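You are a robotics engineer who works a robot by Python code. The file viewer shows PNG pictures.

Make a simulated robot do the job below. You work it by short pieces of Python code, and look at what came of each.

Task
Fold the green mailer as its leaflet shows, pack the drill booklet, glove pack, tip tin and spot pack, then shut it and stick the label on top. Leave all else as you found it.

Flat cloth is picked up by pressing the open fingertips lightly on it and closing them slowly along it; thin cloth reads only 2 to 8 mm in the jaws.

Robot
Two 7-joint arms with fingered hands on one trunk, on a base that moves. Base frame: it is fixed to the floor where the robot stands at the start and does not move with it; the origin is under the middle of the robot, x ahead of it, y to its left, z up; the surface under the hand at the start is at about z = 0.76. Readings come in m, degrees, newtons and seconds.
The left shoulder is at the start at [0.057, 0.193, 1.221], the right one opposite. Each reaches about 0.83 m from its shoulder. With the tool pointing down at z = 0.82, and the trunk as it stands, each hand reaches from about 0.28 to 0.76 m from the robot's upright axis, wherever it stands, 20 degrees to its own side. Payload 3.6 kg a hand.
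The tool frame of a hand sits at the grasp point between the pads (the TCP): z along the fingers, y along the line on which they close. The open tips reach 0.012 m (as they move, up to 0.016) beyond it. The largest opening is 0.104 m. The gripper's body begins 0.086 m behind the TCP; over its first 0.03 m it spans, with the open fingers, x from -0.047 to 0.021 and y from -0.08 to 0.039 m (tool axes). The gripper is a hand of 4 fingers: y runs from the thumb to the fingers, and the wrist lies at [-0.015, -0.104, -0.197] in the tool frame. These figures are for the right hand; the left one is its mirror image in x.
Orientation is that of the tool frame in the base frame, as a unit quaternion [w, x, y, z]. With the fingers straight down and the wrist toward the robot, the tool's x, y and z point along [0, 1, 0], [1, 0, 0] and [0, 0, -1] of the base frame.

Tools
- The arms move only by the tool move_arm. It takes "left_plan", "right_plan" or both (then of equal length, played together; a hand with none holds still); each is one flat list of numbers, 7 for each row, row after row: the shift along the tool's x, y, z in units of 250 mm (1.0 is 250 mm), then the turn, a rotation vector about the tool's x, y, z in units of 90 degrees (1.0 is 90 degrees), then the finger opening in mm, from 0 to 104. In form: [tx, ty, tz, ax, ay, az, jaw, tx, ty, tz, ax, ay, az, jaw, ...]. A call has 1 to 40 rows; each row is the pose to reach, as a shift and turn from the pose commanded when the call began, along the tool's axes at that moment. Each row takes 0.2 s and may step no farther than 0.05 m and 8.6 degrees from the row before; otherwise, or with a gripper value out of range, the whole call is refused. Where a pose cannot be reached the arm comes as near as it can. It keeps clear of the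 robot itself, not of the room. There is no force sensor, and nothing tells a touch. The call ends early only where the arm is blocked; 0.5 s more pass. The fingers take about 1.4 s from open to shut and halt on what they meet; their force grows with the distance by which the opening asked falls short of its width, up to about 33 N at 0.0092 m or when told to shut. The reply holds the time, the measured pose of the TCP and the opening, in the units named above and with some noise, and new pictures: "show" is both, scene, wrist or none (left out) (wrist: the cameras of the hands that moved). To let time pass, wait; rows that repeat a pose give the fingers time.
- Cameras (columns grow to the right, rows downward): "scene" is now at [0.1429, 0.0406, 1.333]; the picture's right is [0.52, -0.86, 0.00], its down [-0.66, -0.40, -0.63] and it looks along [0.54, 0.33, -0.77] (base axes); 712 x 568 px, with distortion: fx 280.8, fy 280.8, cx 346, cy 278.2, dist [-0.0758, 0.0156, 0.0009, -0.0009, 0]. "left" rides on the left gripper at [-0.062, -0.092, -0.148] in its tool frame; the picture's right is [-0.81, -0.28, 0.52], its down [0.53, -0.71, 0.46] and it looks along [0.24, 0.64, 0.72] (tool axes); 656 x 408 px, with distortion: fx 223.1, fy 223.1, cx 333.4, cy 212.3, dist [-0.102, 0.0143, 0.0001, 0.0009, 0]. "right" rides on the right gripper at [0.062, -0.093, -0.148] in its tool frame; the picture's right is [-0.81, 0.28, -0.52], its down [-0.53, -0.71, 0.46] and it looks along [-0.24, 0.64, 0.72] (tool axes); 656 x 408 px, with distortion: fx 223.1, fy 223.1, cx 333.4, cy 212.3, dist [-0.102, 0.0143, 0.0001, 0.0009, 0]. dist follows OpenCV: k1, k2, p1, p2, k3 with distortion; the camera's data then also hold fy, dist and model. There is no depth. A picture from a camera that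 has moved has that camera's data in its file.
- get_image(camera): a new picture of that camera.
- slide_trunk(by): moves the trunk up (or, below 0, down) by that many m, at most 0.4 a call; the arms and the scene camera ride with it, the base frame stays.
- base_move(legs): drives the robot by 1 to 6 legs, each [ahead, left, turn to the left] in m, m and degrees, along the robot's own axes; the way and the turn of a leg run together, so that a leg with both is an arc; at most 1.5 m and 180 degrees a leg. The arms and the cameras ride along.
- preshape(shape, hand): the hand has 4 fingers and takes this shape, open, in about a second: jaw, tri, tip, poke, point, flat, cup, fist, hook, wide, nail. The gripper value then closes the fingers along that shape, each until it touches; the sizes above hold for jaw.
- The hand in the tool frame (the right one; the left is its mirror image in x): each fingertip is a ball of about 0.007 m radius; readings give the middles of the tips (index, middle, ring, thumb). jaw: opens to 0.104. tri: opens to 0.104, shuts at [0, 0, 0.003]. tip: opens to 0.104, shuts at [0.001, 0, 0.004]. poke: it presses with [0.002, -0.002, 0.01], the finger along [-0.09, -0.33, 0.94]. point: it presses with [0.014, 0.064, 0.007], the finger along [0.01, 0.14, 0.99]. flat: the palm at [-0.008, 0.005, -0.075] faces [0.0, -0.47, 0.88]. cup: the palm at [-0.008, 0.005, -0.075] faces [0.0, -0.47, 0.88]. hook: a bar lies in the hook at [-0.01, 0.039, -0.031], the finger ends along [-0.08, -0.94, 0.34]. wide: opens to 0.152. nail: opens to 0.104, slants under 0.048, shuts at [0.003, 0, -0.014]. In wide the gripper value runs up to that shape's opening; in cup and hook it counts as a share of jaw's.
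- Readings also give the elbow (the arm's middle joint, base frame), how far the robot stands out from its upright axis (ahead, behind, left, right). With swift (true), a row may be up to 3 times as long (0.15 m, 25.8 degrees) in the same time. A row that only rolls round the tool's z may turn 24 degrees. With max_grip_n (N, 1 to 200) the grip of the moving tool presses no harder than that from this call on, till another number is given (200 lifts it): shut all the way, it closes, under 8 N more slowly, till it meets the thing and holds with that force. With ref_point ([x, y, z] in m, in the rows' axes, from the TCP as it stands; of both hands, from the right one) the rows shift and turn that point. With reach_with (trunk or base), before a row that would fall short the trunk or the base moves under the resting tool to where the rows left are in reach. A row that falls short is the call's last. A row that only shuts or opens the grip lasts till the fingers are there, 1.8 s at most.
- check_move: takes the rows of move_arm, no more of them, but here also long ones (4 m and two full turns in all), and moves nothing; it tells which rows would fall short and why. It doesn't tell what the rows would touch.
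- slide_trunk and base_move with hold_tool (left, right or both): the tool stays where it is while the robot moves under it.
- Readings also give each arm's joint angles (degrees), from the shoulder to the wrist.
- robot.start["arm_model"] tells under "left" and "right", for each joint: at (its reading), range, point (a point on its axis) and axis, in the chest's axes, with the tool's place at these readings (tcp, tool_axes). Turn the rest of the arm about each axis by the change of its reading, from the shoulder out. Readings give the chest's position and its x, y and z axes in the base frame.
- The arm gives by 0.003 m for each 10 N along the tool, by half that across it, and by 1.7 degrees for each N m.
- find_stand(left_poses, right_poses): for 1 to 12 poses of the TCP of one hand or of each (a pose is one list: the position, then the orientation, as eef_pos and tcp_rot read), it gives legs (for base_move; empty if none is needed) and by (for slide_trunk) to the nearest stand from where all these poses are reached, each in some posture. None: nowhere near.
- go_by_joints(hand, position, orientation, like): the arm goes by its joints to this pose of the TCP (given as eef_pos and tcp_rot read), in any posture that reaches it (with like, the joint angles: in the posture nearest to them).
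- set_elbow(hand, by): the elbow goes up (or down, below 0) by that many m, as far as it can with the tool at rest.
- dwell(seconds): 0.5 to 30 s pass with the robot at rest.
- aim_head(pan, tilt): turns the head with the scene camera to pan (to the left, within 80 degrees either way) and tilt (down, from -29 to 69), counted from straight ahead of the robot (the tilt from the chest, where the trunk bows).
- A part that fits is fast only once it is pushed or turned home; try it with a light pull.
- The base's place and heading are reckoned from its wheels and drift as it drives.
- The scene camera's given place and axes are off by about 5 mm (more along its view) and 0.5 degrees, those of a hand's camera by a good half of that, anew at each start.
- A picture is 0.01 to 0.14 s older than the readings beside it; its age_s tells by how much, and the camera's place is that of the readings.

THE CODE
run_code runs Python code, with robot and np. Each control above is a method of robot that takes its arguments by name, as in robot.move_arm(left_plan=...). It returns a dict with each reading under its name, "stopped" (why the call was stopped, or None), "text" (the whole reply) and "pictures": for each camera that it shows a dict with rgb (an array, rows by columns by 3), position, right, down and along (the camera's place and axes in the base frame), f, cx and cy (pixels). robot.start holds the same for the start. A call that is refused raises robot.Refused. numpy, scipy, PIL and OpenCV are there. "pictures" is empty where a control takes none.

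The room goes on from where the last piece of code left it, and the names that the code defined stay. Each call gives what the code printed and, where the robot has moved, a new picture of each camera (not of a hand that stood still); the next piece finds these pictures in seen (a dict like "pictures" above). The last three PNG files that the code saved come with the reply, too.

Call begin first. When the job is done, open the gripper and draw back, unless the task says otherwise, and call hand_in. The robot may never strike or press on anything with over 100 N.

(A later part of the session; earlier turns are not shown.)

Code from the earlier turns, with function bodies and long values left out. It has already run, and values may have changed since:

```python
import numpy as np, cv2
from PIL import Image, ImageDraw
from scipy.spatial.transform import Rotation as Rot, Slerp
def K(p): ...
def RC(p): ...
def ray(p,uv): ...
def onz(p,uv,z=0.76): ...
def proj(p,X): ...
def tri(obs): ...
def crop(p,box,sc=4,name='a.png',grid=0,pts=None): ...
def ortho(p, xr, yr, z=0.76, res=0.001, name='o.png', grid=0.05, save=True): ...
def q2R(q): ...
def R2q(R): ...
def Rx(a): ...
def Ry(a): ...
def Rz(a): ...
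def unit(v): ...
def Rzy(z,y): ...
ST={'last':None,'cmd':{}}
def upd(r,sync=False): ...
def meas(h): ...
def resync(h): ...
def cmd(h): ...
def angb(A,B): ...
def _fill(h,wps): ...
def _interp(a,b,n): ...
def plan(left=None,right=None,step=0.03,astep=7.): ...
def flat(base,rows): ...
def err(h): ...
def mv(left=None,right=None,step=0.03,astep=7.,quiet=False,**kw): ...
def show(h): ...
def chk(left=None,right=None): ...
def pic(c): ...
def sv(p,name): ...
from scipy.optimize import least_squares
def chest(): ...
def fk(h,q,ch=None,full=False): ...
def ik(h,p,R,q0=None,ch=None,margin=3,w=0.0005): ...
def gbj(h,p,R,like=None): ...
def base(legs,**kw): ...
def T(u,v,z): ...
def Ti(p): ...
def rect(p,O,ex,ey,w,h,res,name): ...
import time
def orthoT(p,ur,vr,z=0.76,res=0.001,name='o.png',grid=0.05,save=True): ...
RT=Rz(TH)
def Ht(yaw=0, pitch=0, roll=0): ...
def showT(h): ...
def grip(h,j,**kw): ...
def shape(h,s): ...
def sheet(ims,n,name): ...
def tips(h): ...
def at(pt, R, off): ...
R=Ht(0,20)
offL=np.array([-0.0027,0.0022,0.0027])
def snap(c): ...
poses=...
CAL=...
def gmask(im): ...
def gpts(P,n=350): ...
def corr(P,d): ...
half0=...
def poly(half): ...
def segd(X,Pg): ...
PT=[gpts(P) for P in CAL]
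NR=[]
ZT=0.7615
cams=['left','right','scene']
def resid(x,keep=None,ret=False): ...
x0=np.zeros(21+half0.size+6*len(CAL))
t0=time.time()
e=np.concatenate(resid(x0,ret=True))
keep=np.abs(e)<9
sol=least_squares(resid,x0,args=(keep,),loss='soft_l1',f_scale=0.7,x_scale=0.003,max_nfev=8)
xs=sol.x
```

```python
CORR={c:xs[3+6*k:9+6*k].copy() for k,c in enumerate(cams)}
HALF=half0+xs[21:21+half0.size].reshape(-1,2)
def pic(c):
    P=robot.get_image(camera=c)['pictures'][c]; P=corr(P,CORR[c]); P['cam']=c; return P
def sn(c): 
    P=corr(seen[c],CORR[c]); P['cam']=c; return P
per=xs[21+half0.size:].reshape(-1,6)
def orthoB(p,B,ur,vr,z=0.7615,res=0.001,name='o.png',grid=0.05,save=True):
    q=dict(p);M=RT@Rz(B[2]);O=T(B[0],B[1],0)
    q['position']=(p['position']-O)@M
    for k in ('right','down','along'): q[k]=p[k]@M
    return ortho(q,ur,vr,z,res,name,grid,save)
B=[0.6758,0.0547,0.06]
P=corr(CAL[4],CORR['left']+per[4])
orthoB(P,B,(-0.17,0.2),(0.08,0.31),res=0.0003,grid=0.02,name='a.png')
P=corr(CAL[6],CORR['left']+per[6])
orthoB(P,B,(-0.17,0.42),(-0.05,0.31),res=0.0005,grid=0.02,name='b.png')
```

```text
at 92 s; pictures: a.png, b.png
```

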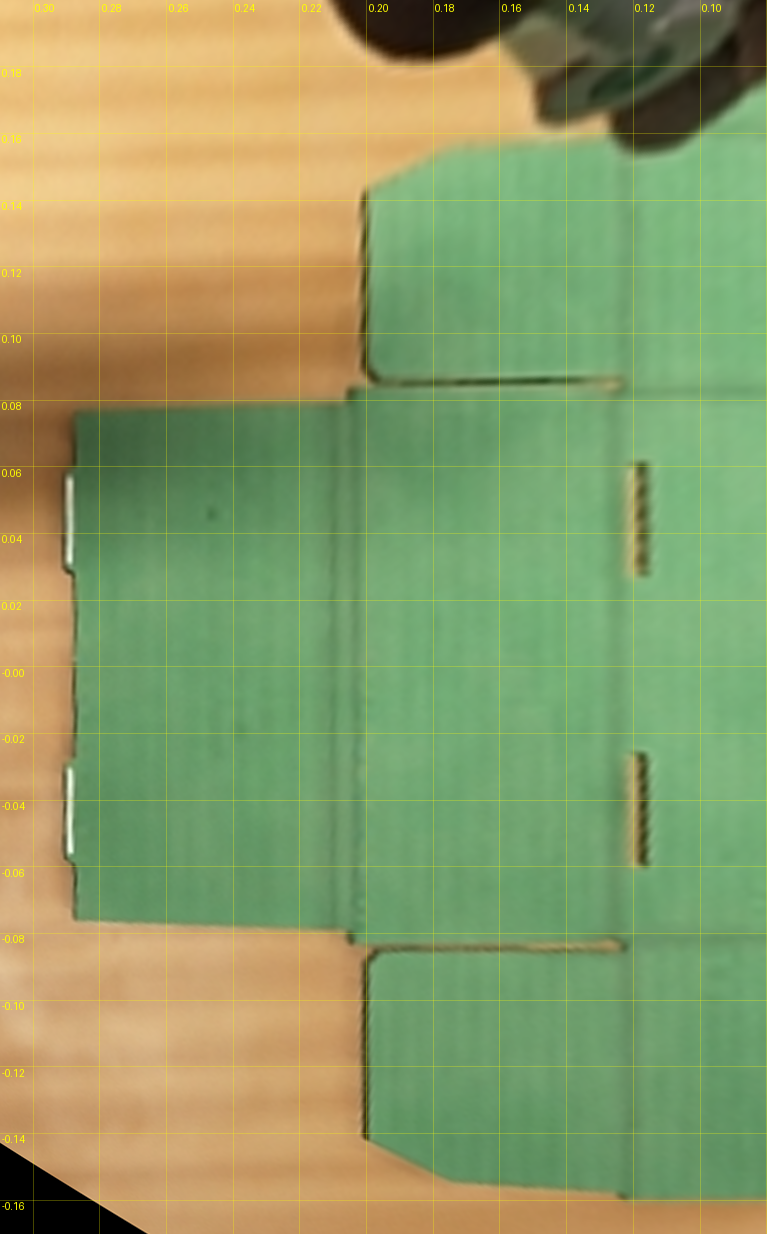

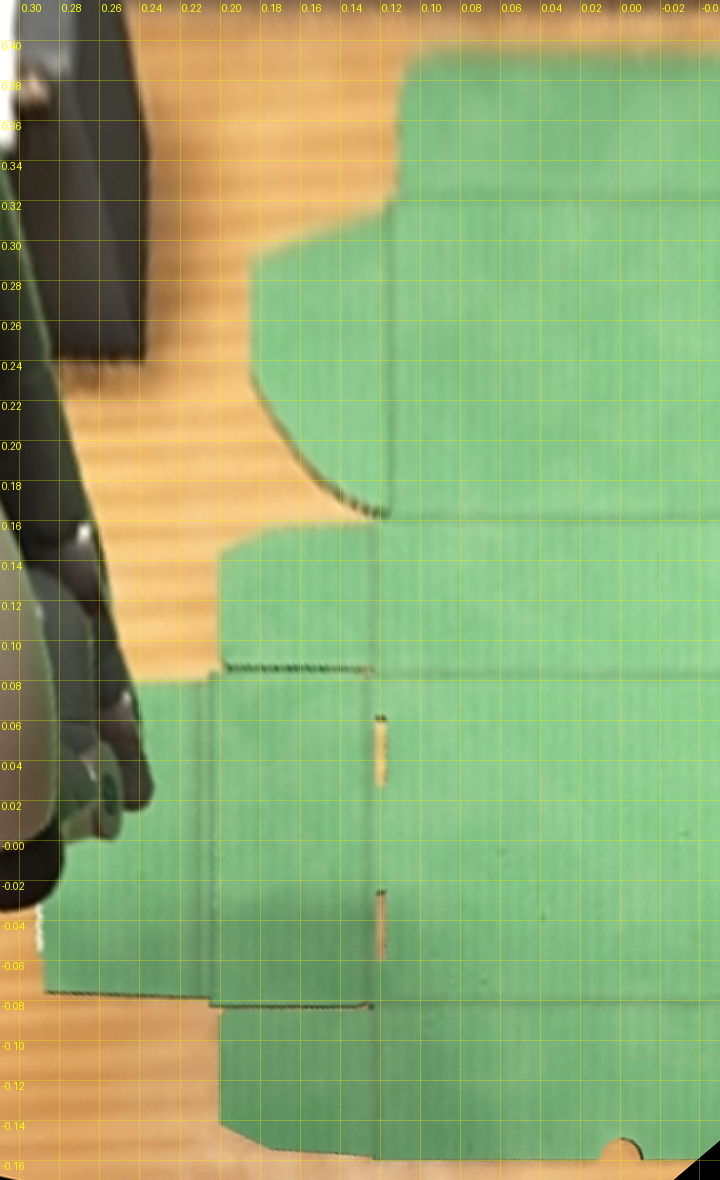

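```python
lib4 = r'''
Z0=0.7603
def _mir(P): return [(a,-b) for a,b in P][::-1]
PAN={}
PAN['base']=(None,None,[(-.082,-.1255),(-.082,.1255),(.082,.1255),(.082,-.1255)])
PAN['F']=('base',((-.082,0),(0,1)),[(-.082,-.1225),(-.1595,-.1225),(-.1595,.1225),(-.082,.1225)])
PAN['K']=('base',((.082,0),(0,-1)),[(.082,-.1225),(.161,-.1225),(.161,.1225),(.082,.1225)])
PAN['lid']=('K',((.161,0),(0,-1)),[(.161,-.115),(.322,-.115),(.322,.115),(.161,.115)])
PAN['tuck']=('lid',((.322,0),(0,-1)),[(.322,-.110),(.38,-.109),(.393,-.095),(.393,.095),(.38,.109),(.322,.110)])
for sd,sg in (('L',1),('R',-1)):
    m=lambda P:[(a,b*sg) for a,b in P]
    PAN['eF'+sd]=('F',((0,.1225*sg),(sg,0)),m([(-.0845,.1225),(-.158,.1225),(-.154,.175),(-.142,.200),(-.0845,.200)]))
    PAN['eK'+sd]=('K',((0,.1225*sg),(sg,0)),m([(.0855,.1225),(.159,.1225),(.155,.175),(.143,.200),(.0855,.200)]))
    PAN['o'+sd]=('base',((0,.1255*sg),(sg,0)),m([(-.083,.1255),(-.083,.204),(.083,.204),(.083,.1255)]))
    PAN['s'+sd]=('o'+sd,((0,.204*sg),(sg,0)),m([(-.079,.204),(-.079,.2105),(.079,.2105),(.079,.204)]))
    PAN['i'+sd]=('s'+sd,((0,.2105*sg),(sg,0)),m([(-.079,.2105),(-.076,.2878),(.076,.2878),(.079,.2105)]))
    PAN['f'+sd]=('lid',((0,.115*sg),(sg,0)),m([(.163,.115),(.166,.128),(.1774,.146),(.2055,.1694),(.235,.184),(.29,.184),(.315,.115)]))
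def frames(B,A):
    M=np.eye(4);M[:3,:3]=Rz(B[2]);M[:3,3]=[B[0],B[1],Z0+(B[3] if len(B)>3 else 0)]
    F={'base':M}
    for n,(par,hg,_) in PAN.items():
        if par is None: continue
        p=np.array([*hg[0],0.]);a=np.array([*hg[1],0.]);R=Rot.from_rotvec(a*np.radians(A.get(n,0))).as_matrix()
        H=np.eye(4);H[:3,:3]=R;H[:3,3]=p-R@p;F[n]=F[par]@H
    return F
def ppt(B,A,n,a,b,h=0):
    return (frames(B,A)[n]@np.array([a,b,h,1.]))[:3]
def polys(B,A):
    F=frames(B,A); return {n:(np.c_[np.array(PAN[n][2]),np.zeros(len(PAN[n][2])),np.ones(len(PAN[n][2]))]@F[n].T)[:,:3] for n in PAN}
def overlay(P,B,A,box=None,sc=2,name='a.png',grid=20,extra=None,only=None):
    H,W=P['rgb'].shape[:2]
    if box is None: box=(0,0,W,H)
    box=[int(v) for v in box]
    I=crop(P,box,sc,name,grid);d=ImageDraw.Draw(I,'RGBA')
    for n,Q in polys(B,A).items():
        if only is not None and n not in only: continue
        for a,b in zip(Q,np.roll(Q,-1,0)):
            X=(a+(b-a)*np.linspace(0,1,8)[:,None])@RT.T;uv=proj(P,X)
            if (uv<-5e3).any(): continue
            d.line([((u-box[0]+.5)*sc,(v-box[1]+.5)*sc) for u,v in uv],fill=(255,0,0,170),width=1)
    if extra is not None:
        for u,v in proj(P,np.array(extra).reshape(-1,3)@RT.T):
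            X=(u-box[0]+.5)*sc;Y=(v-box[1]+.5)*sc;d.ellipse([X-3,Y-3,X+3,Y+3],outline=(0,255,255))
    I.save(name);return I
def hand_spheres(h,tp=None):
    tp=np.array(ST['last'][h+'_fingertips'] if tp is None else tp,float).copy()
    m=np.array([1 if h=='right' else -1,1,1.]); tp=tp*m
    S=[]
    def cap(a,b,r,nm,n=5):
        for t in np.linspace(0,1,n): S.append((nm,(np.array(a)*(1-t)+np.array(b)*t)*m,r))
    for i,x in enumerate((0.011,-0.011,-0.031)):
        mc=np.array([x,0.031,-0.087]);L=np.linalg.norm(tp[i]-mc);d=(tp[i]-mc)/L
        nrm=unit(np.cross(d,[1,0,0]));bow=np.sqrt(max(0.046**2-(L/2)**2,0))*0.8
        mid=(mc+tp[i])/2+nrm*bow
        cap(mc,mid,0.0095,'f%dp'%i);cap(mid,tp[i],0.0075,'f%d'%i,6)
    cm=np.array([0.002,-0.038,-0.108]);mp=np.array([0.002,-0.045+0.25*(tp[3][1]+0.06),-0.055]);
    cap(cm,mp,0.017,'thp',4);cap(mp,tp[3],0.008,'th',7)
    cap((0,-0.06,-0.14),(0,0.018,-0.095),0.021,'palm');cap((-0.026,-0.06,-0.14),(-0.026,0.018,-0.095),0.021,'palm')
    cap((-0.015,-0.071,-0.153),(-0.015,-0.071,-0.153),0.034,'flange',1);cap((-0.015,-0.104,-0.197),(-0.015,-0.104,-0.197),0.05,'wrist',1)
    cap((0.064,-0.098,-0.155),(0.064,-0.098,-0.155),0.026,'cam',1);cap((0.05,-0.11,-0.18),(0.02,-0.09,-0.17),0.012,'cam',3)
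    return [s[0] for s in S],np.array([s[1] for s in S]),np.array([s[2] for s in S])
def _segd(X,Pg):
    A=Pg;B=np.roll(Pg,-1,0);D=B-A;L2=(D**2).sum(1)+1e-12
    t=np.clip(((X[:,None]-A)*D).sum(2)/L2,0,1);d=np.linalg.norm(X[:,None]-A-t[...,None]*D,axis=2).min(1)
    cr=D[:,0]*(X[:,None]-A)[...,1]-D[:,1]*(X[:,None]-A)[...,0]
    ins=(cr>=-1e-9).all(1)|(cr<=1e-9).all(1)
    return np.where(ins,0,d)
def clear(h,p,R,B,A,tp=None,lim=0.012):
    nm,C,r=hand_spheres(h,tp);C=Ti(p+C@R.T);F=frames(B,A);out={}
    for n in PAN:
        Lc=(C-F[n][:3,3])@F[n][:3,:3];d=np.hypot(_segd(Lc[:,:2],np.array(PAN[n][2])),Lc[:,2])-r-0.0015
        for k in np.where(d<lim)[0]:
            key=nm[k]+'-'+n;out[key]=min(out.get(key,1e3),round(d[k]*1000))
    d=C[:,2]-r-0.7587
    for k in np.where((d<lim)&(C[:,0]>0.47))[0]:
        key=nm[k]+'-table';out[key]=min(out.get(key,1e3),round(d[k]*1000))
    return out
def hh(pl,Rl,pr,Rr,tl=None,tr=None):
    n1,C1,r1=hand_spheres('left',tl);n2,C2,r2=hand_spheres('right',tr)
    D=np.linalg.norm((pl+C1@Rl.T)[:,None]-(pr+C2@Rr.T),axis=2)-r1[:,None]-r2
    i,j=np.unravel_index(D.argmin(),D.shape);return round(D[i,j]*1000),n1[i],n2[j]
'''
open('lib4.py','w').write(lib4); exec(lib4)
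A={}
overlay(sn('scene'),B,A,(200,160,500,380),4)
print(ppt(B,{'F':90},'F',-.16,0),ppt(B,{'K':90},'K',.16,0),ppt(B,{'oL':90},'oL',0,.2),ppt(B,{'oR':90},'oR',0,-.2))
print(ST['last']['right_fingertips'])
```

```text
[0.5938 0.0546 0.8383] [0.7578 0.0548 0.8383] [0.6757 0.1802 0.8348] [ 0.6759 -0.0708  0.8348]
[[0.0042, 0.0, 0.0032], [-0.0087, -0.0039, -0.0472], [-0.0247, -0.007, -0.0552], [0.0058, -0.0024, -0.0409]]
at 92 s; pictures: a.png
```

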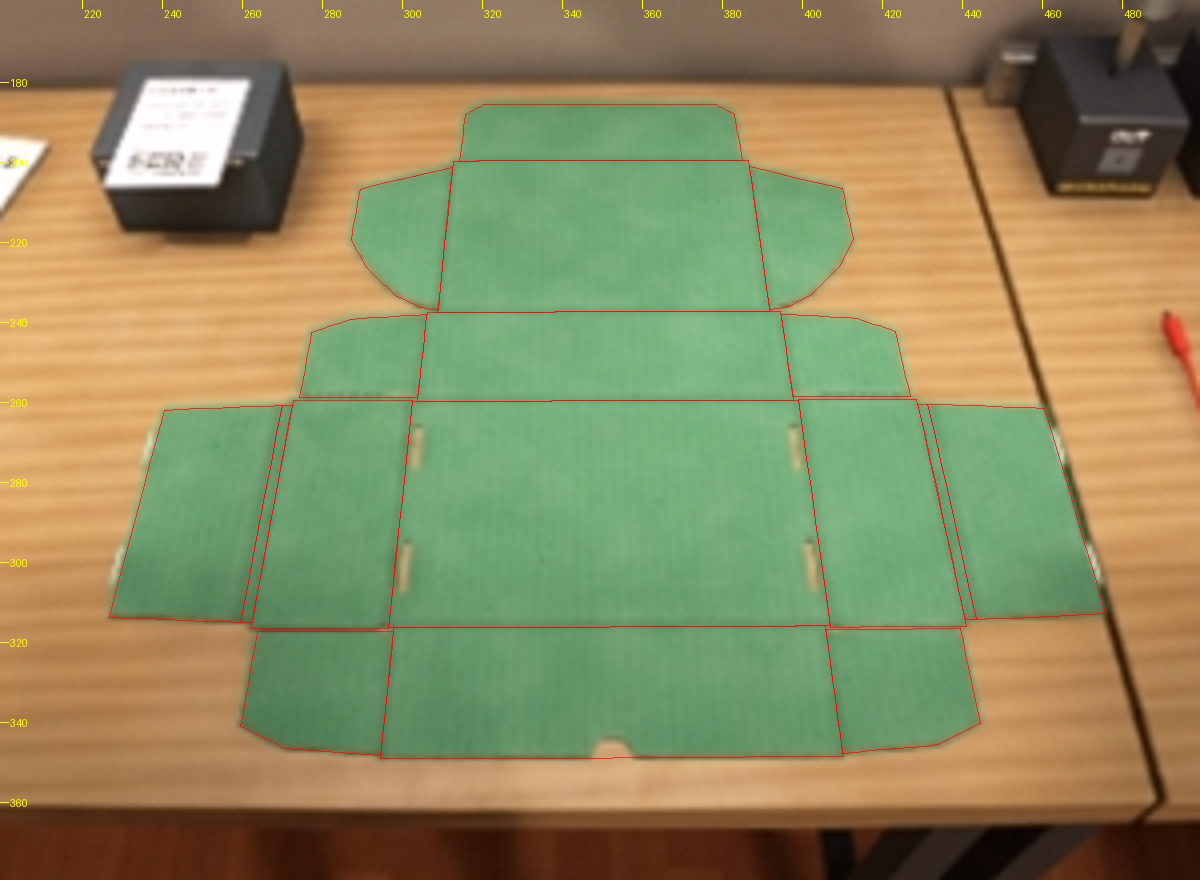

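```python
offR=np.array([0.0042,0.0,0.0032]);offL=np.array([-0.0029,0.0005,0.0031])
RR=Ht(50,15);RL=Ht(0,6)
shape('left','nail');grip('left',45)
tl=np.array(ST['last']['left_fingertips']);print(tl)
pr=at((0.69,-0.01,0.7655),RR,offR);pl=at((0.496,0.135,0.770),RL,tl[3])
print(hh(pl,RL,pr,RR));print(clear('right',pr,RR,B,{'F':130}));print(clear('left',pl,RL,B,{}))
print(ik('left',pl,RL,[0,30,0,110,0,-50,0]),ik('right',pr,RR,[20,40,0,90,40,-30,0]))
q=ik('left',pl+[0,0,.08],RL,[0,25,0,110,0,-50,0])[0];gbj('left',pl+[0,0,.10],RL,q)
q=ik('right',pr+[0,0,.1],RR,[20,40,0,90,40,-30,0])[0];gbj('right',pr+[0,0,.10],RR,q)
r=mv(right=[(pr+[0,0,0.012],RR)],left=[(pl+[0,0,0.015],RL)])
r=mv(right=[(pr,RR)],step=0.004);print(tips('right')[0])
```

```text
[[-0.0007  0.0306 -0.0141]
 [ 0.0092 -0.0036 -0.0459]
 [ 0.0245 -0.0076 -0.0553]
 [-0.0007 -0.0296 -0.0155]]
(154, 'cam', 'cam')
{'f0-base': -4, 'thp-F': 0, 'th-F': 11, 'thp-eFR': 7, 'f0-table': -1}
{'f0-F': 6, 'f0-table': 9, 'th-table': 3}
(array([  2.7022,  -3.8183, -19.4948, 118.7822, -22.5329, -59.0071,  17.8417]), np.float64(1.1778034243171367e-06), np.float64(9.499776427972393e-05)) (array([ 43.0945,  22.3417, -26.8288,  81.712 ,  59.7352, -47.3252, -41.5355]), np.float64(4.807032995989969e-07), np.float64(0.00026984986314161256))
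left p [0.4487 0.3085 0.8575] err mm [ 0.4 -0.1 -0.2] 0.3deg open 0.0449 J [13.0, 6.0, -29.7, 134.4, -20.5, -84.3, 25.4] t 97.5
right p [0.6545 0.2265 0.8688] err mm [-0.6  1.   0.2] 0.3deg open 0.0 J [47.7, 27.7, -26.8, 97.1, 56.6, -58.2, -25.1] t 100.0
left p [0.449  0.308  0.7718] err mm [ 0.7 -0.6 -0.9] 0.3deg open 0.0449 J [10.5, 12.0, -32.2, 121.0, -22.0, -68.5, 36.9] t 101.6
right p [0.6561 0.2275 0.7813] err mm [1.  2.  0.7] 0.3deg open 0.0 J [44.1, 24.3, -29.0, 84.1, 59.6, -47.4, -37.6] t 101.6
right p [0.6553 0.2251 0.7724] err mm [ 0.2 -0.4  3.8] 0.2deg open 0.0 J [44.0, 23.8, -29.2, 81.9, 60.8, -46.0, -40.0] t 102.4
[ 0.6904 -0.0121  0.769 ]
at 102 s; pictures: scene, right, left
```

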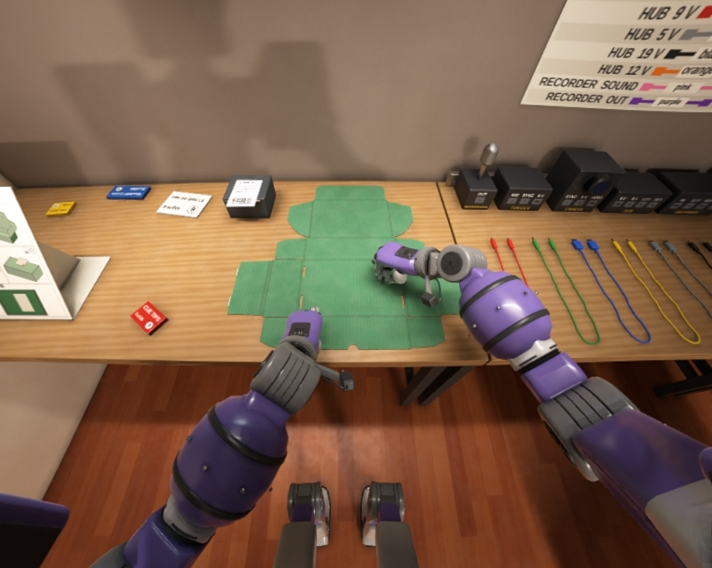

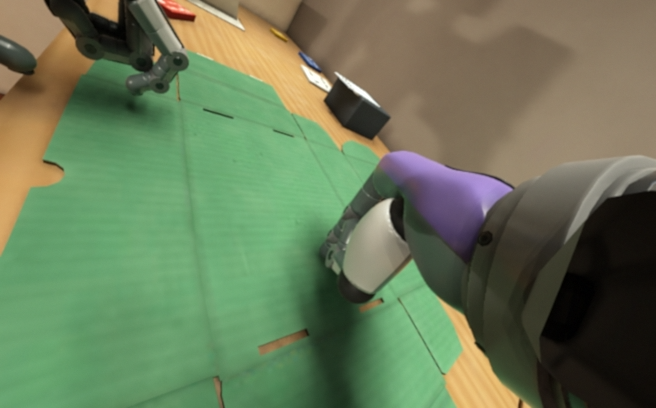

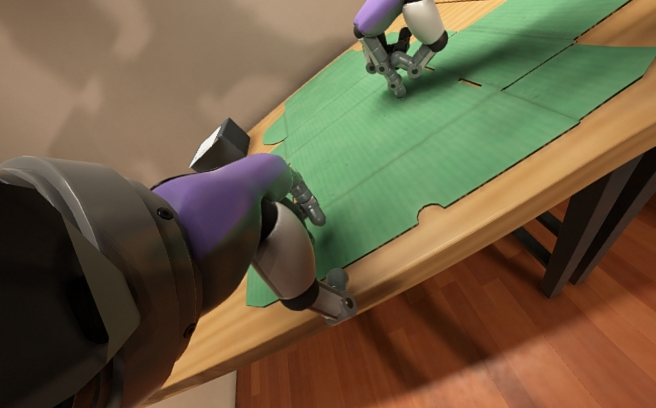

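```python
for z in np.arange(0.776,0.760,-0.0015):
    r=mv(left=[(at((0.498,0.135,z),RL,tl[3]),RL)],quiet=True)
    t=tips('left');d=np.array(r['left_fingertips'])-tl
    print('%.4f'%z,t[3],t[0],np.round(err('left')[0]*1000,1),np.round(d[3]*1000,1),np.round(d[0]*1000,1))
    if np.abs(d[3]).max()>0.0012 or t[3][2]-z>0.004: break
crop(pic('left'),(270,170,420,340),6,'a.png')
```

```text
0.7760 [0.4985 0.1345 0.7753] [0.5585 0.1346 0.7805] [ 0.7 -0.2 -0.6] [0. 0. 0.] [0. 0. 0.]
0.7745 [0.4982 0.135  0.7727] [0.5582 0.1351 0.778 ] [ 0.2  0.2 -1.6] [0. 0. 0.] [0. 0. 0.]
0.7730 [0.4979 0.1351 0.7729] [0.5579 0.1353 0.778 ] [-0.1  0.2  0. ] [0. 0. 0.] [0. 0. 0.]
0.7715 [0.498  0.1339 0.7718] [0.558  0.1341 0.7769] [ 0.4 -0.9  0.4] [0. 0. 0.] [0. 0. 0.]
0.7700 [0.4988 0.1337 0.77  ] [0.5587 0.1338 0.7753] [ 1.2 -0.9  0.2] [0. 0. 0.] [0. 0. 0.]
0.7685 [0.4967 0.1336 0.7675] [0.5581 0.1343 0.7735] [ 0.4 -0.6 -0.1] [-0.6 -1.5  0.5] [0. 0. 0.]
at 106 s; pictures: scene, left, a.png
```

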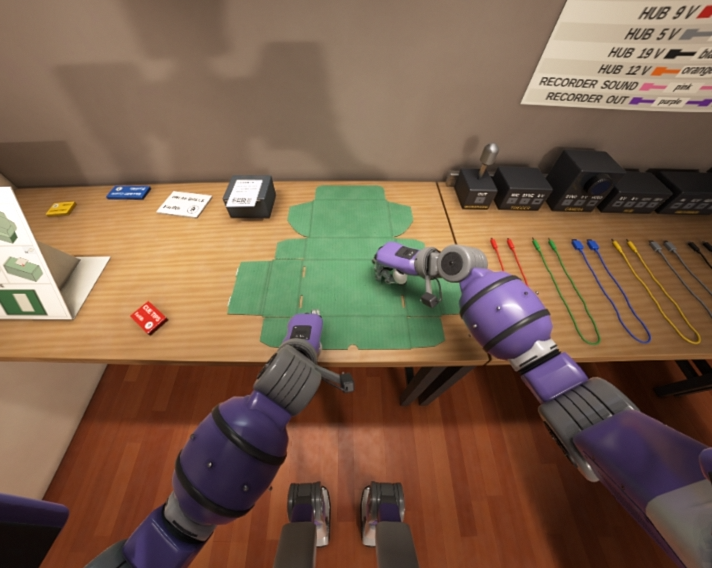

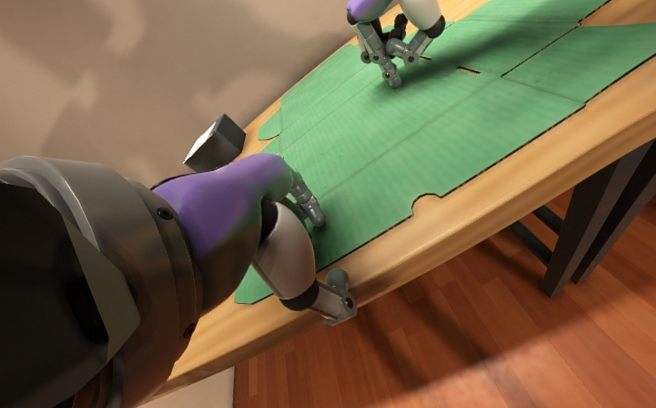

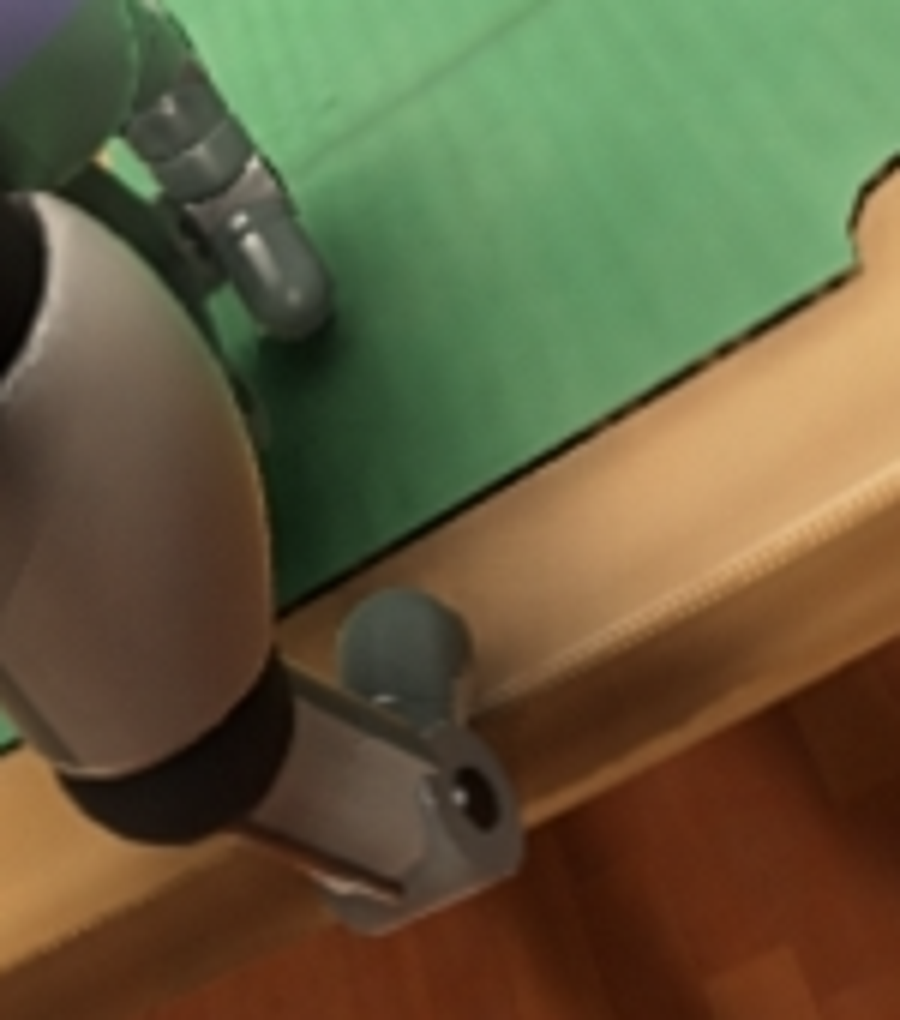

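```python
def log(h,k,ref=None):
    r=ST['last'];t=tips(h)
    print('tip',t[k],'err',np.round(Ti(err(h)[0])*1000,1),'ft',r[h+'_fingertips'][0],r[h+'_fingertips'][3],r[h+'_opening'])
for z in (0.767,0.7655,0.764):
    r=mv(left=[(at((0.498,0.135,z),RL,tl[3]),RL)],quiet=True);print(z,end=' ');log('left',3)
    if tips('left')[3][2]-z>0.002: break
zt=z
crop(pic('left'),(270,170,420,340),6,'a.png')
```

```text
0.767 tip [0.4973 0.1336 0.7678] err [-0.1 -0.1  1.2] ft [-0.0007, 0.0306, -0.0141] [-0.0018, -0.0302, -0.0153] 0.0448
0.7655 tip [0.4972 0.1334 0.7677] err [-0.2 -0.4  2.5] ft [-0.0007, 0.0306, -0.0141] [-0.0018, -0.0302, -0.0153] 0.0445
at 107 s; pictures: scene, a.png
```

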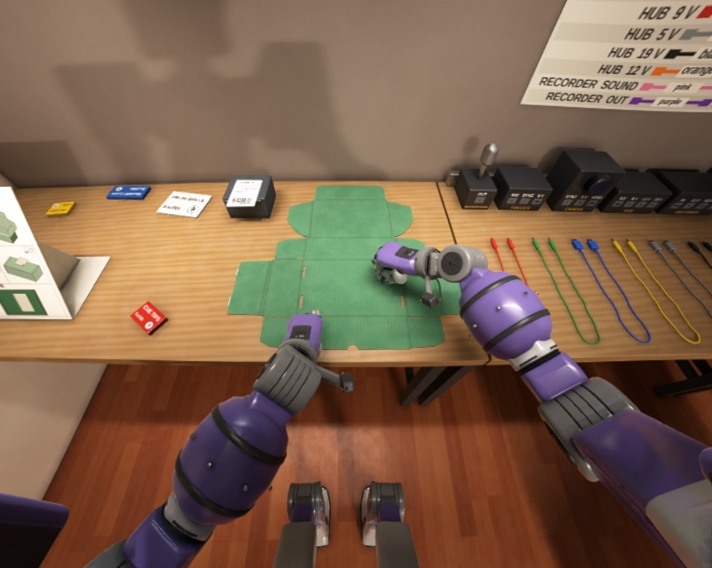

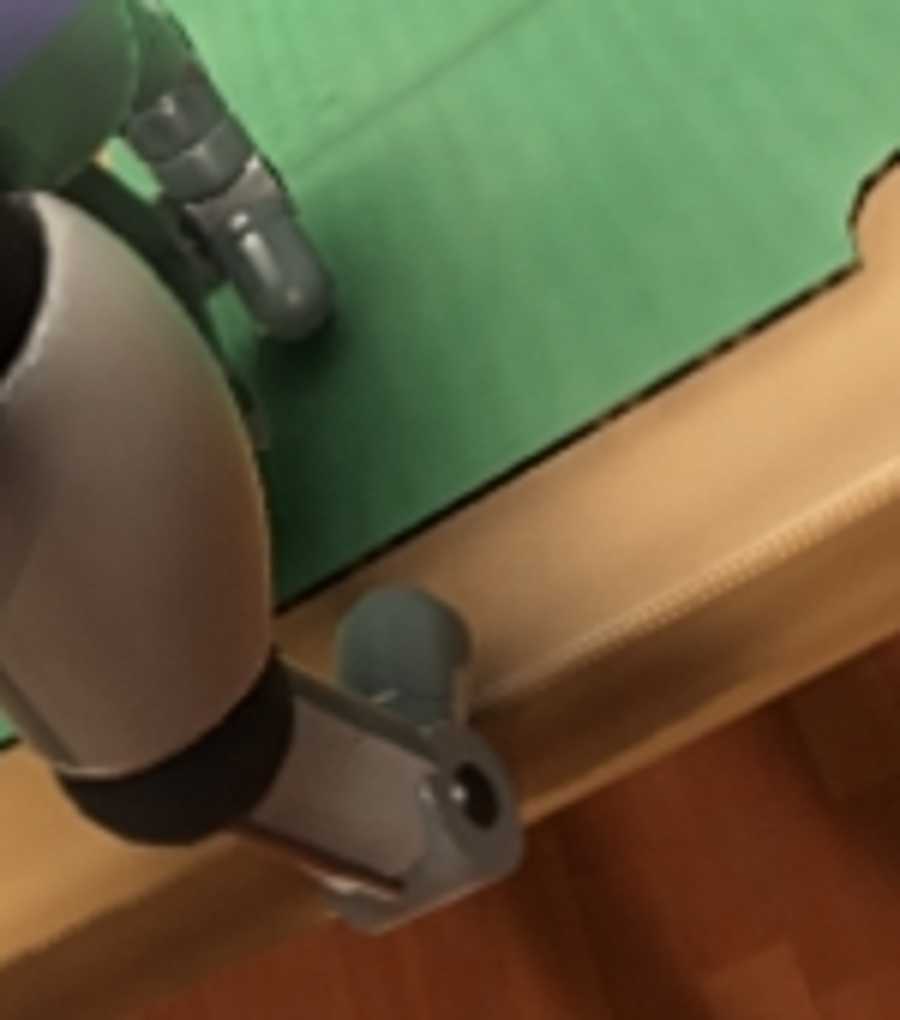

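```python
ims=[]
for u in (0.503,0.507,0.511,0.515,0.519):
    r=mv(left=[(at((u,0.135,0.7666),RL,tl[3]),RL)],quiet=True,step=0.002);print(u,end=' ');log('left',3)
    ims.append(np.array(crop(pic('left'),(290,190,460,320),3,'a.png')))
    if u-tips('left')[3][0]>0.005: break
sheet(ims,3,'a.png');log('right',0)
```

```text
0.503 tip [0.5005 0.1327 0.7672] err [-1.6 -1.3  1.5] ft [-0.0007, 0.0306, -0.0141] [-0.0015, -0.0306, -0.0147] 0.0454
0.507 tip [0.504  0.1339 0.7683] err [-2.  -0.2  2.6] ft [-0.0007, 0.0306, -0.0141] [-0.0015, -0.0306, -0.0147] 0.0454
0.511 tip [0.51   0.1345 0.7691] err [-1.8 -0.2  2.7] ft [-0.0007, 0.0306, -0.0141] [-0.0008, -0.0288, -0.0153] 0.0445
0.515 tip [0.5122 0.1344 0.7677] err [-1.5 -0.1  1.8] ft [-0.0007, 0.0306, -0.0141] [-0.001, -0.031, -0.0148] 0.0459
0.519 tip [0.5143 0.1328 0.7686] err [-3.4 -1.7  2.6] ft [-0.0007, 0.0306, -0.0141] [-0.001, -0.031, -0.0148] 0.0454
tip [ 0.6949 -0.0093  0.7698] err [1.1 0.1 4.9] ft [0.0017, 0.0026, 0.0045] [0.0058, -0.0024, -0.0409] 0.0
at 111 s; pictures: scene, left, a.png
```

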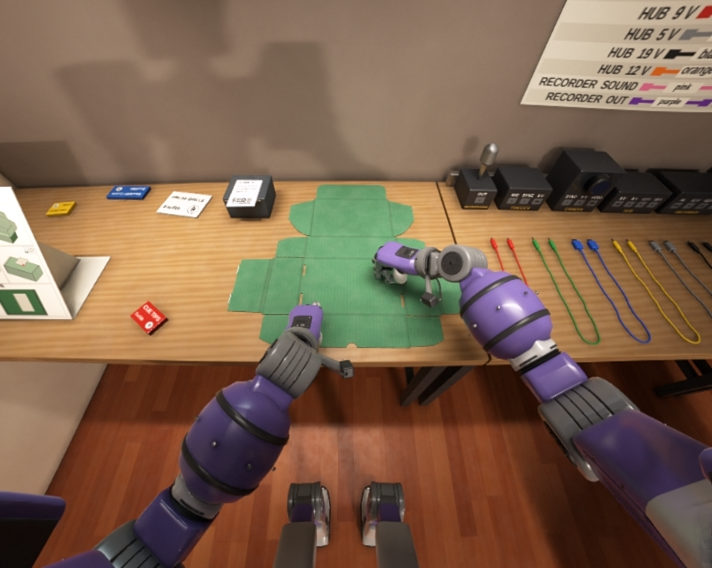

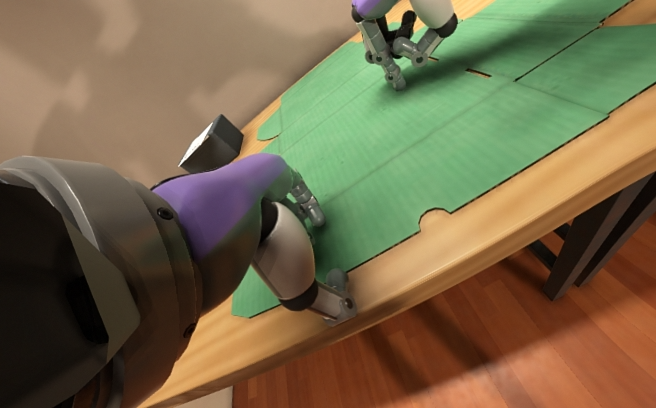

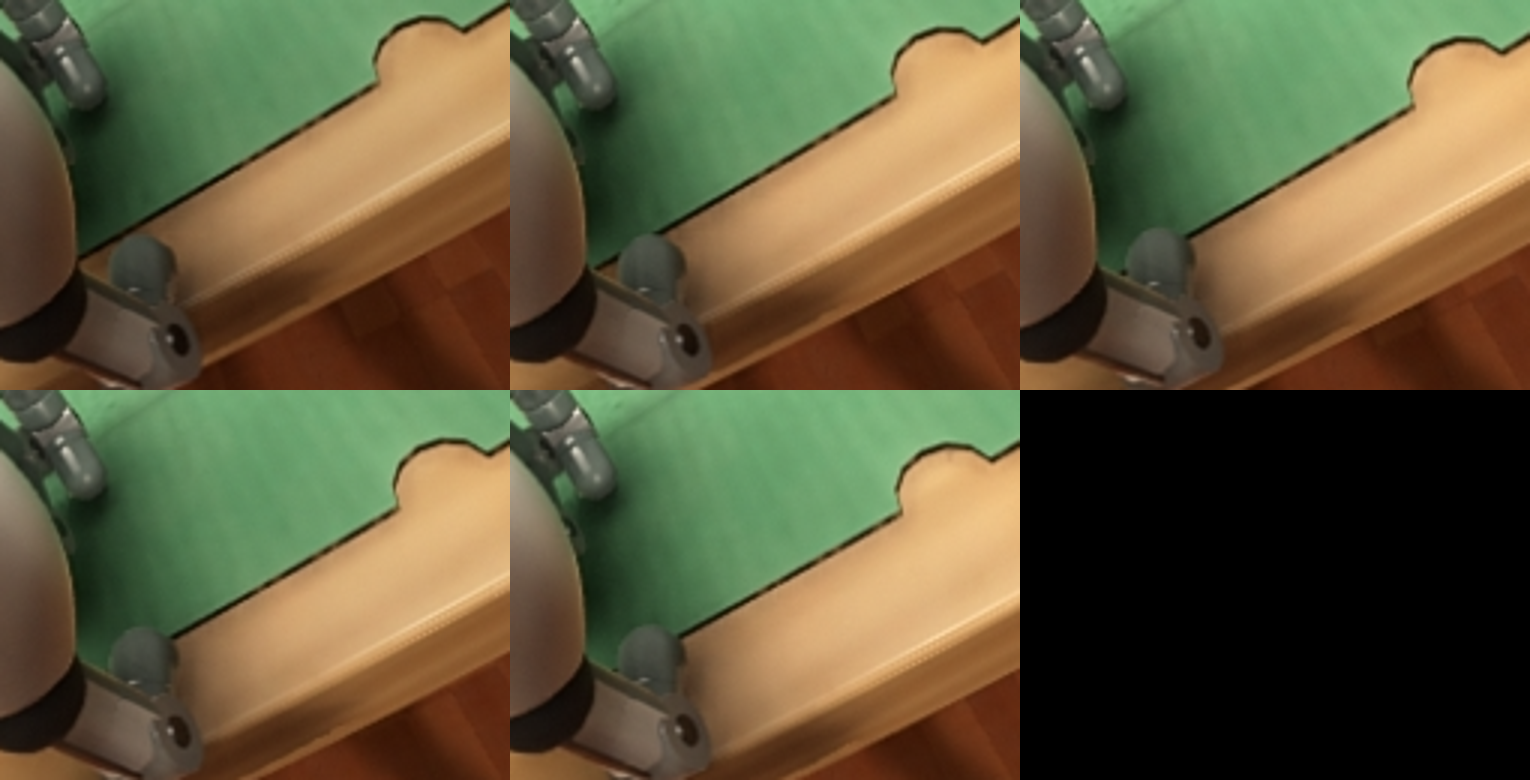

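```python
ims=[]
for u,z in ((0.519,0.770),(0.520,0.774),(0.521,0.780)):
    r=mv(left=[(at((u,0.135,z),RL,tl[3]),RL)],quiet=True,step=0.002);print(u,end=' ');log('left',3)
    ims.append(np.array(crop(pic('left'),(290,190,460,320),3,'a.png')))
sheet(ims,3,'a.png');log('right',0)
```

```text
0.519 tip [0.5181 0.1346 0.7697] err [-0.9 -0.1 -0.5] ft [-0.0007, 0.0306, -0.0141] [-0.0008, -0.0296, -0.0156] 0.044
0.52 tip [0.5198 0.1345 0.7762] err [-0.2 -0.3  2.1] ft [-0.0007, 0.0306, -0.0141] [-0.0008, -0.0296, -0.0156] 0.0447
0.521 tip [0.5212 0.1353 0.7821] err [0.2 0.6 2. ] ft [-0.0007, 0.0306, -0.0141] [-0.0008, -0.0296, -0.0156] 0.0451
tip [ 0.6896 -0.0127  0.7697] err [ 0.9 -0.2  3.1] ft [0.0036, -0.0023, 0.0015] [0.0061, -0.0043, -0.0408] 0.0
at 114 s; pictures: scene, left, a.png
```

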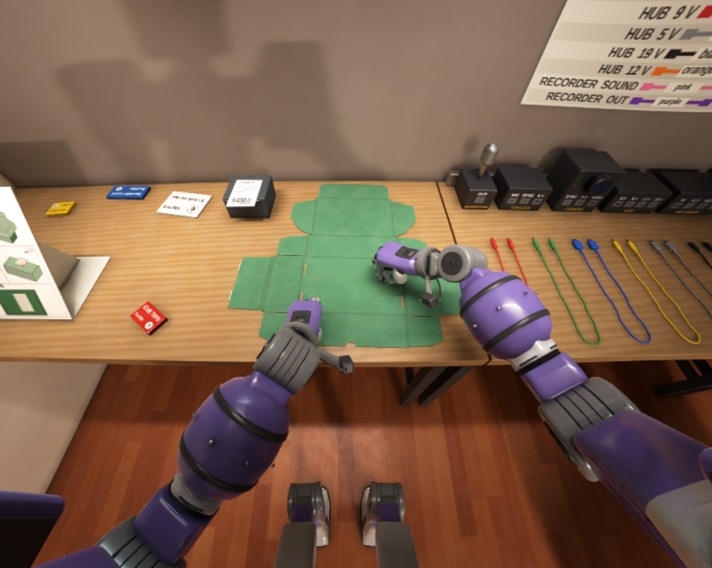

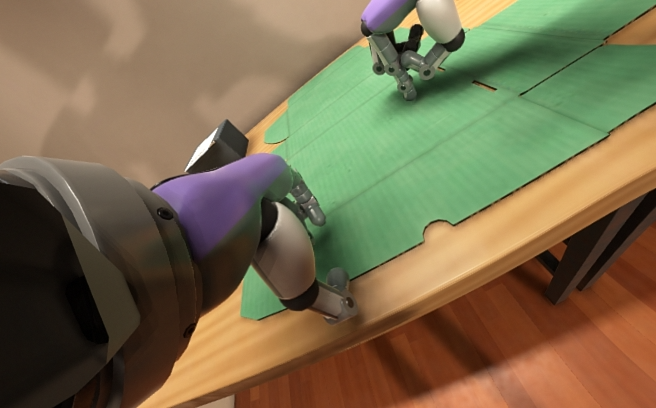

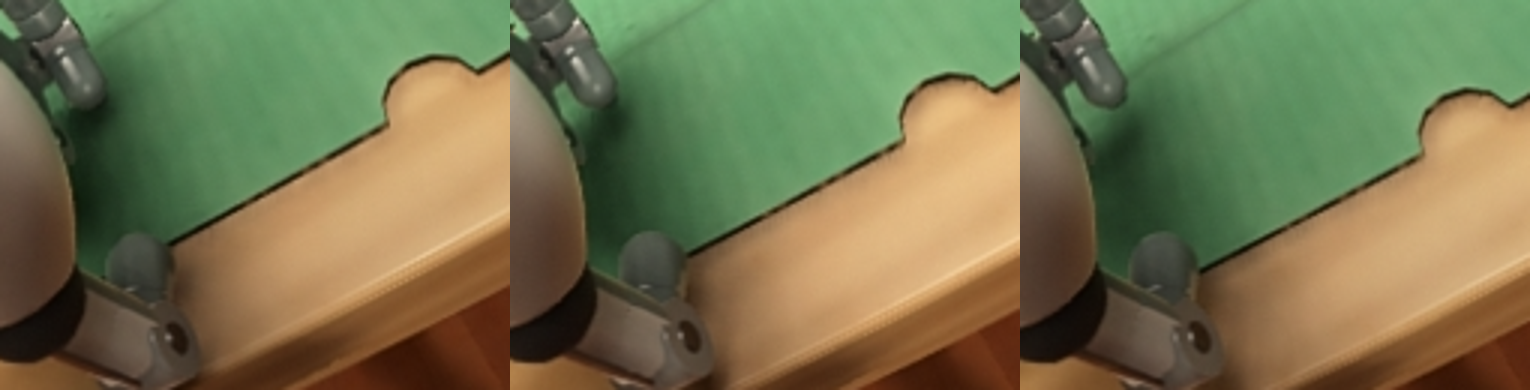

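```python
lib5 = r'''
def gcont(P,n=400,minarea=60):
    im=P['rgb'];g=gmask(im);m=((g>0.012)&(im[...,1]>45)&(im[...,1].astype(int)-im[...,2]>10)).astype(np.uint8)
    m=cv2.morphologyEx(m,cv2.MORPH_OPEN,np.ones((3,3),np.uint8))
    m=cv2.morphologyEx(m,cv2.MORPH_CLOSE,np.ones((3,3),np.uint8))
    f=im.astype(int);wood=((f[...,0]-f[...,1]>8)&(f[...,1]>=f[...,2])).astype(np.uint8)
    near=cv2.dilate(wood,np.ones((7,7),np.uint8))
    up=cv2.resize(cv2.GaussianBlur(m.astype(np.float32),(0,0),0.7),None,fx=4,fy=4,interpolation=cv2.INTER_LINEAR)>0.5
    cs=[c[:,0,:] for c in cv2.findContours(up.astype(np.uint8),cv2.RETR_EXTERNAL,cv2.CHAIN_APPROX_NONE)[0] if cv2.contourArea(c)>minarea*16]
    if not cs: return np.zeros((0,2))
    c=(np.vstack(cs)+0.5)/4-0.5;H,W=m.shape
    c=c[(c[:,0]>3)&(c[:,0]<W-4)&(c[:,1]>3)&(c[:,1]<H-4)]
    c=c[near[np.round(c[:,1]).astype(int),np.round(c[:,0]).astype(int)]>0]
    return c[np.linspace(0,len(c)-1,min(n,len(c))).astype(int)] if len(c) else c
def medges(B,A):
    E=[]
    for n,Q in polys(B,A).items():
        Q2=np.roll(Q,-1,0);E.append(np.stack([Q,Q2],1))
    return np.vstack(E)
def _edist(P,nr,E):
    c=((E.reshape(-1,3)@RT.T-P['position'])@RC(P)).reshape(-1,2,3)
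    ok=(c[...,2]>0.01).all(1);c=c[ok];uv=c[...,:2]/c[...,2:]*P['f']
    a=uv[:,0];D=uv[:,1]-a;t=np.clip(((nr[:,None]-a)*D).sum(2)/((D**2).sum(1)+1e-9),0,1)
    return np.linalg.norm(nr[:,None]-a-t[...,None]*D,axis=2).min(1)
def fit(Ps,B,A,free=(),pose=True,gate=(10,5,3),pts=(),verbose=True):
    # pts: (P,panel,a,b,(u,v)) hand-picked points
    B=list(B);A=dict(A);free=list(free);NRs=[]
    for P in Ps:
        c=gcont(P);d=ray(P,c)@RC(P) if len(c) else np.zeros((0,3));NRs.append(d[:,:2]/d[:,2:]*P['f'])
    x00=np.r_[B[0]*1000,B[1]*1000,B[2]*3,[A.get(k,0) for k in free]];x=x00.copy()
    def un(x):
        b=[x[0]/1000,x[1]/1000,x[2]/3]+B[3:] if pose else B
        a=dict(A);a.update({k:x[3+i] for i,k in enumerate(free)});return b,a
    for g in gate:
        E=medges(*un(x));N=[nr[_edist(P,nr,E)<g] for P,nr in zip(Ps,NRs)]
        def f(x):
            b,a=un(x);E=medges(b,a)
            o=[_edist(P,nr,E) for P,nr in zip(Ps,N)]+[(x-x00)*0.02]
            for P,n,aa,bb,uv in pts: o.append(np.repeat(proj(P,RT@ppt(b,a,n,aa,bb))-np.array(uv),10))
            return np.concatenate(o)
        s=least_squares(f,x,loss='soft_l1',f_scale=0.7,diff_step=None,max_nfev=25);x=s.x
    b,a=un(x);b=[float(round(v,4)) for v in b];a={k:float(round(v,1)) for k,v in a.items()}
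    if verbose: print('B',b,'A',a,'n',[len(n) for n in N],'med',np.round(np.median(np.abs(s.fun)),2))
    return b,a
'''
open('lib5.py','w').write(lib5); exec(lib5)
r=mv(left=[(at((0.53,0.15,0.87),RL,tl[3]),RL)])
B,A=fit([pic('scene'),pic('left'),pic('right')],B,A)
shape('left','poke');offL=np.array(ST['last']['left_fingertips'][0]);print(offL)
RLp=Ht(-50,15)
pl=at((0.69,0.135,0.7665),RLp,offL)
print(hh(pl,RLp,*cmd('right')[:2]))
q=ik('left',pl+[0,0,.1],RLp,[45,27,-26,97,56,-58,-25])[0];gbj('left',pl+[0,0,.10],RLp,q)
r=mv(left=[(pl+[0,0,0.01],RLp)]);r=mv(left=[(pl,RLp)],right=[(at((0.69,-0.01,0.7665),RR,offR),RR)],step=0.004)
log('left',0);log('right',0)
```

```text
left p [0.4735 0.3347 0.8593] err mm [-1.6  0.4  1.6] 0.3deg open 0.0451 J [21.0, 11.7, -29.0, 130.6, -12.9, -85.9, 29.8] t 115.4
B [0.6813, 0.0547, -1.808] A {} n [279, 295, 324] med 0.63
[-0.0022  0.0061  0.0048]
(111, 'f0p', 'f0p')
left p [0.5972 0.3708 0.8715] err mm [0.7 1.4 1.9] 0.2deg open 0.0 J [46.5, 26.4, -26.1, 98.7, 54.1, -59.1, -24.0] t 118.9
left p [0.5967 0.3699 0.7805] err mm [0.2 0.5 0.9] 0.2deg open 0.0 J [42.6, 23.5, -28.5, 85.6, 57.3, -47.4, -36.4] t 119.9
left p [0.5963 0.3686 0.7722] err mm [-0.2 -0.8  2.6] 0.1deg open 0.0 J [42.7, 22.9, -28.8, 83.8, 57.9, -46.2, -38.0] t 120.7
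right p [0.6556 0.2259 0.7719] err mm [0.5 0.4 2.3] 0.3deg open 0.0 J [44.0, 23.7, -29.1, 81.8, 60.9, -45.8, -40.2] t 120.7
tip [0.6851 0.1401 0.7694] err [-0.4 -0.7  2.6] ft [-0.0019, -0.0009, 0.0027] [-0.0062, -0.0026, -0.0412] 0.0
tip [ 0.6925 -0.0104  0.7699] err [0.6 0.2 2.3] ft [0.0024, 0.001, 0.0023] [0.0058, -0.0021, -0.04] 0.0
at 121 s; pictures: scene, left
```

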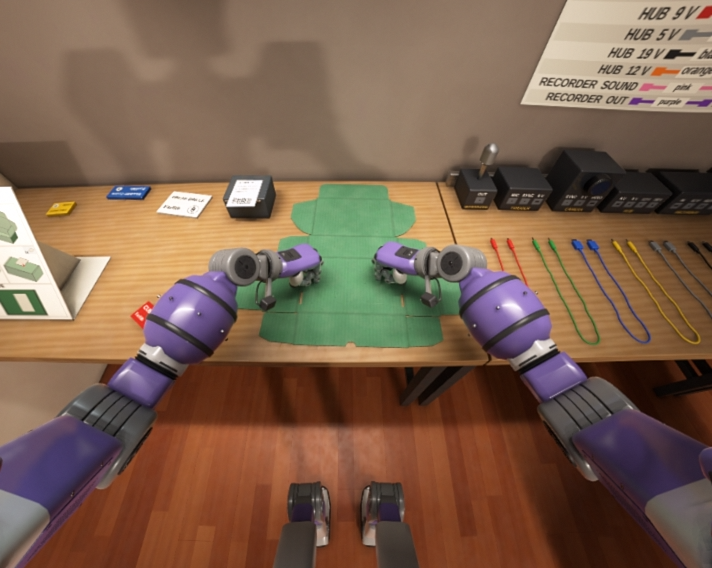

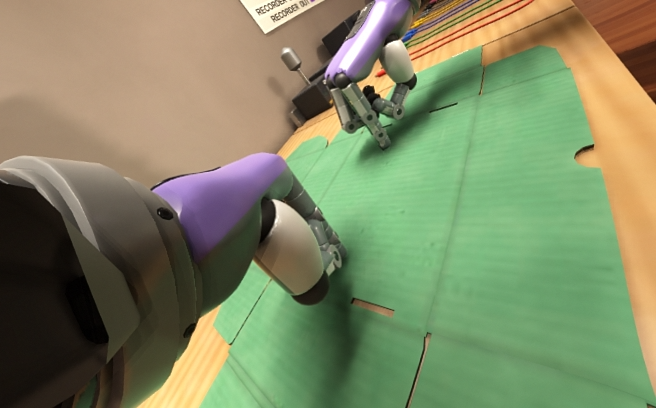

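```python
offL=np.array([-0.003,0.0005,0.003]);offR=np.array([0.0035,0.0005,0.003])
def rel(h,d): return cmd(h)[0]+T(*d)
r=mv(left=[(rel('left',(-0.03,0.012,0.0005)),None)],right=[(rel('right',(-0.026,0.012,0.0005)),None)],step=0.005)
log('left',0);log('right',0)
B2,_=fit([pic('scene'),pic('left'),pic('right')],[B[0]-0.024,B[1]+0.01,-0.5],A)
```

```text
left p [0.5665 0.3695 0.7728] err mm [ 2.3 -0.8  2.7] 0.1deg open 0.0 J [37.3, 26.4, -27.6, 90.8, 57.4, -45.8, -36.0] t 122.6
right p [0.6278 0.228  0.7721] err mm [1.3 0.1 2. ] 0.2deg open 0.0 J [39.7, 24.5, -29.4, 88.6, 56.1, -45.7, -35.0] t 122.6
tip [0.6569 0.1498 0.7699] err [ 1.9 -1.6  2.7] ft [-0.0032, -0.0002, 0.0029] [-0.0062, -0.0026, -0.0412] 0.0
tip [ 0.6644 -0.001   0.769 ] err [ 1.2 -0.3  2. ] ft [0.0031, -0.0025, 0.0025] [0.0064, -0.0038, -0.0415] 0.0
B [0.6816, 0.055, -1.6411] A {} n [293, 305, 295] med 0.64
at 123 s; pictures: scene, right, left
```

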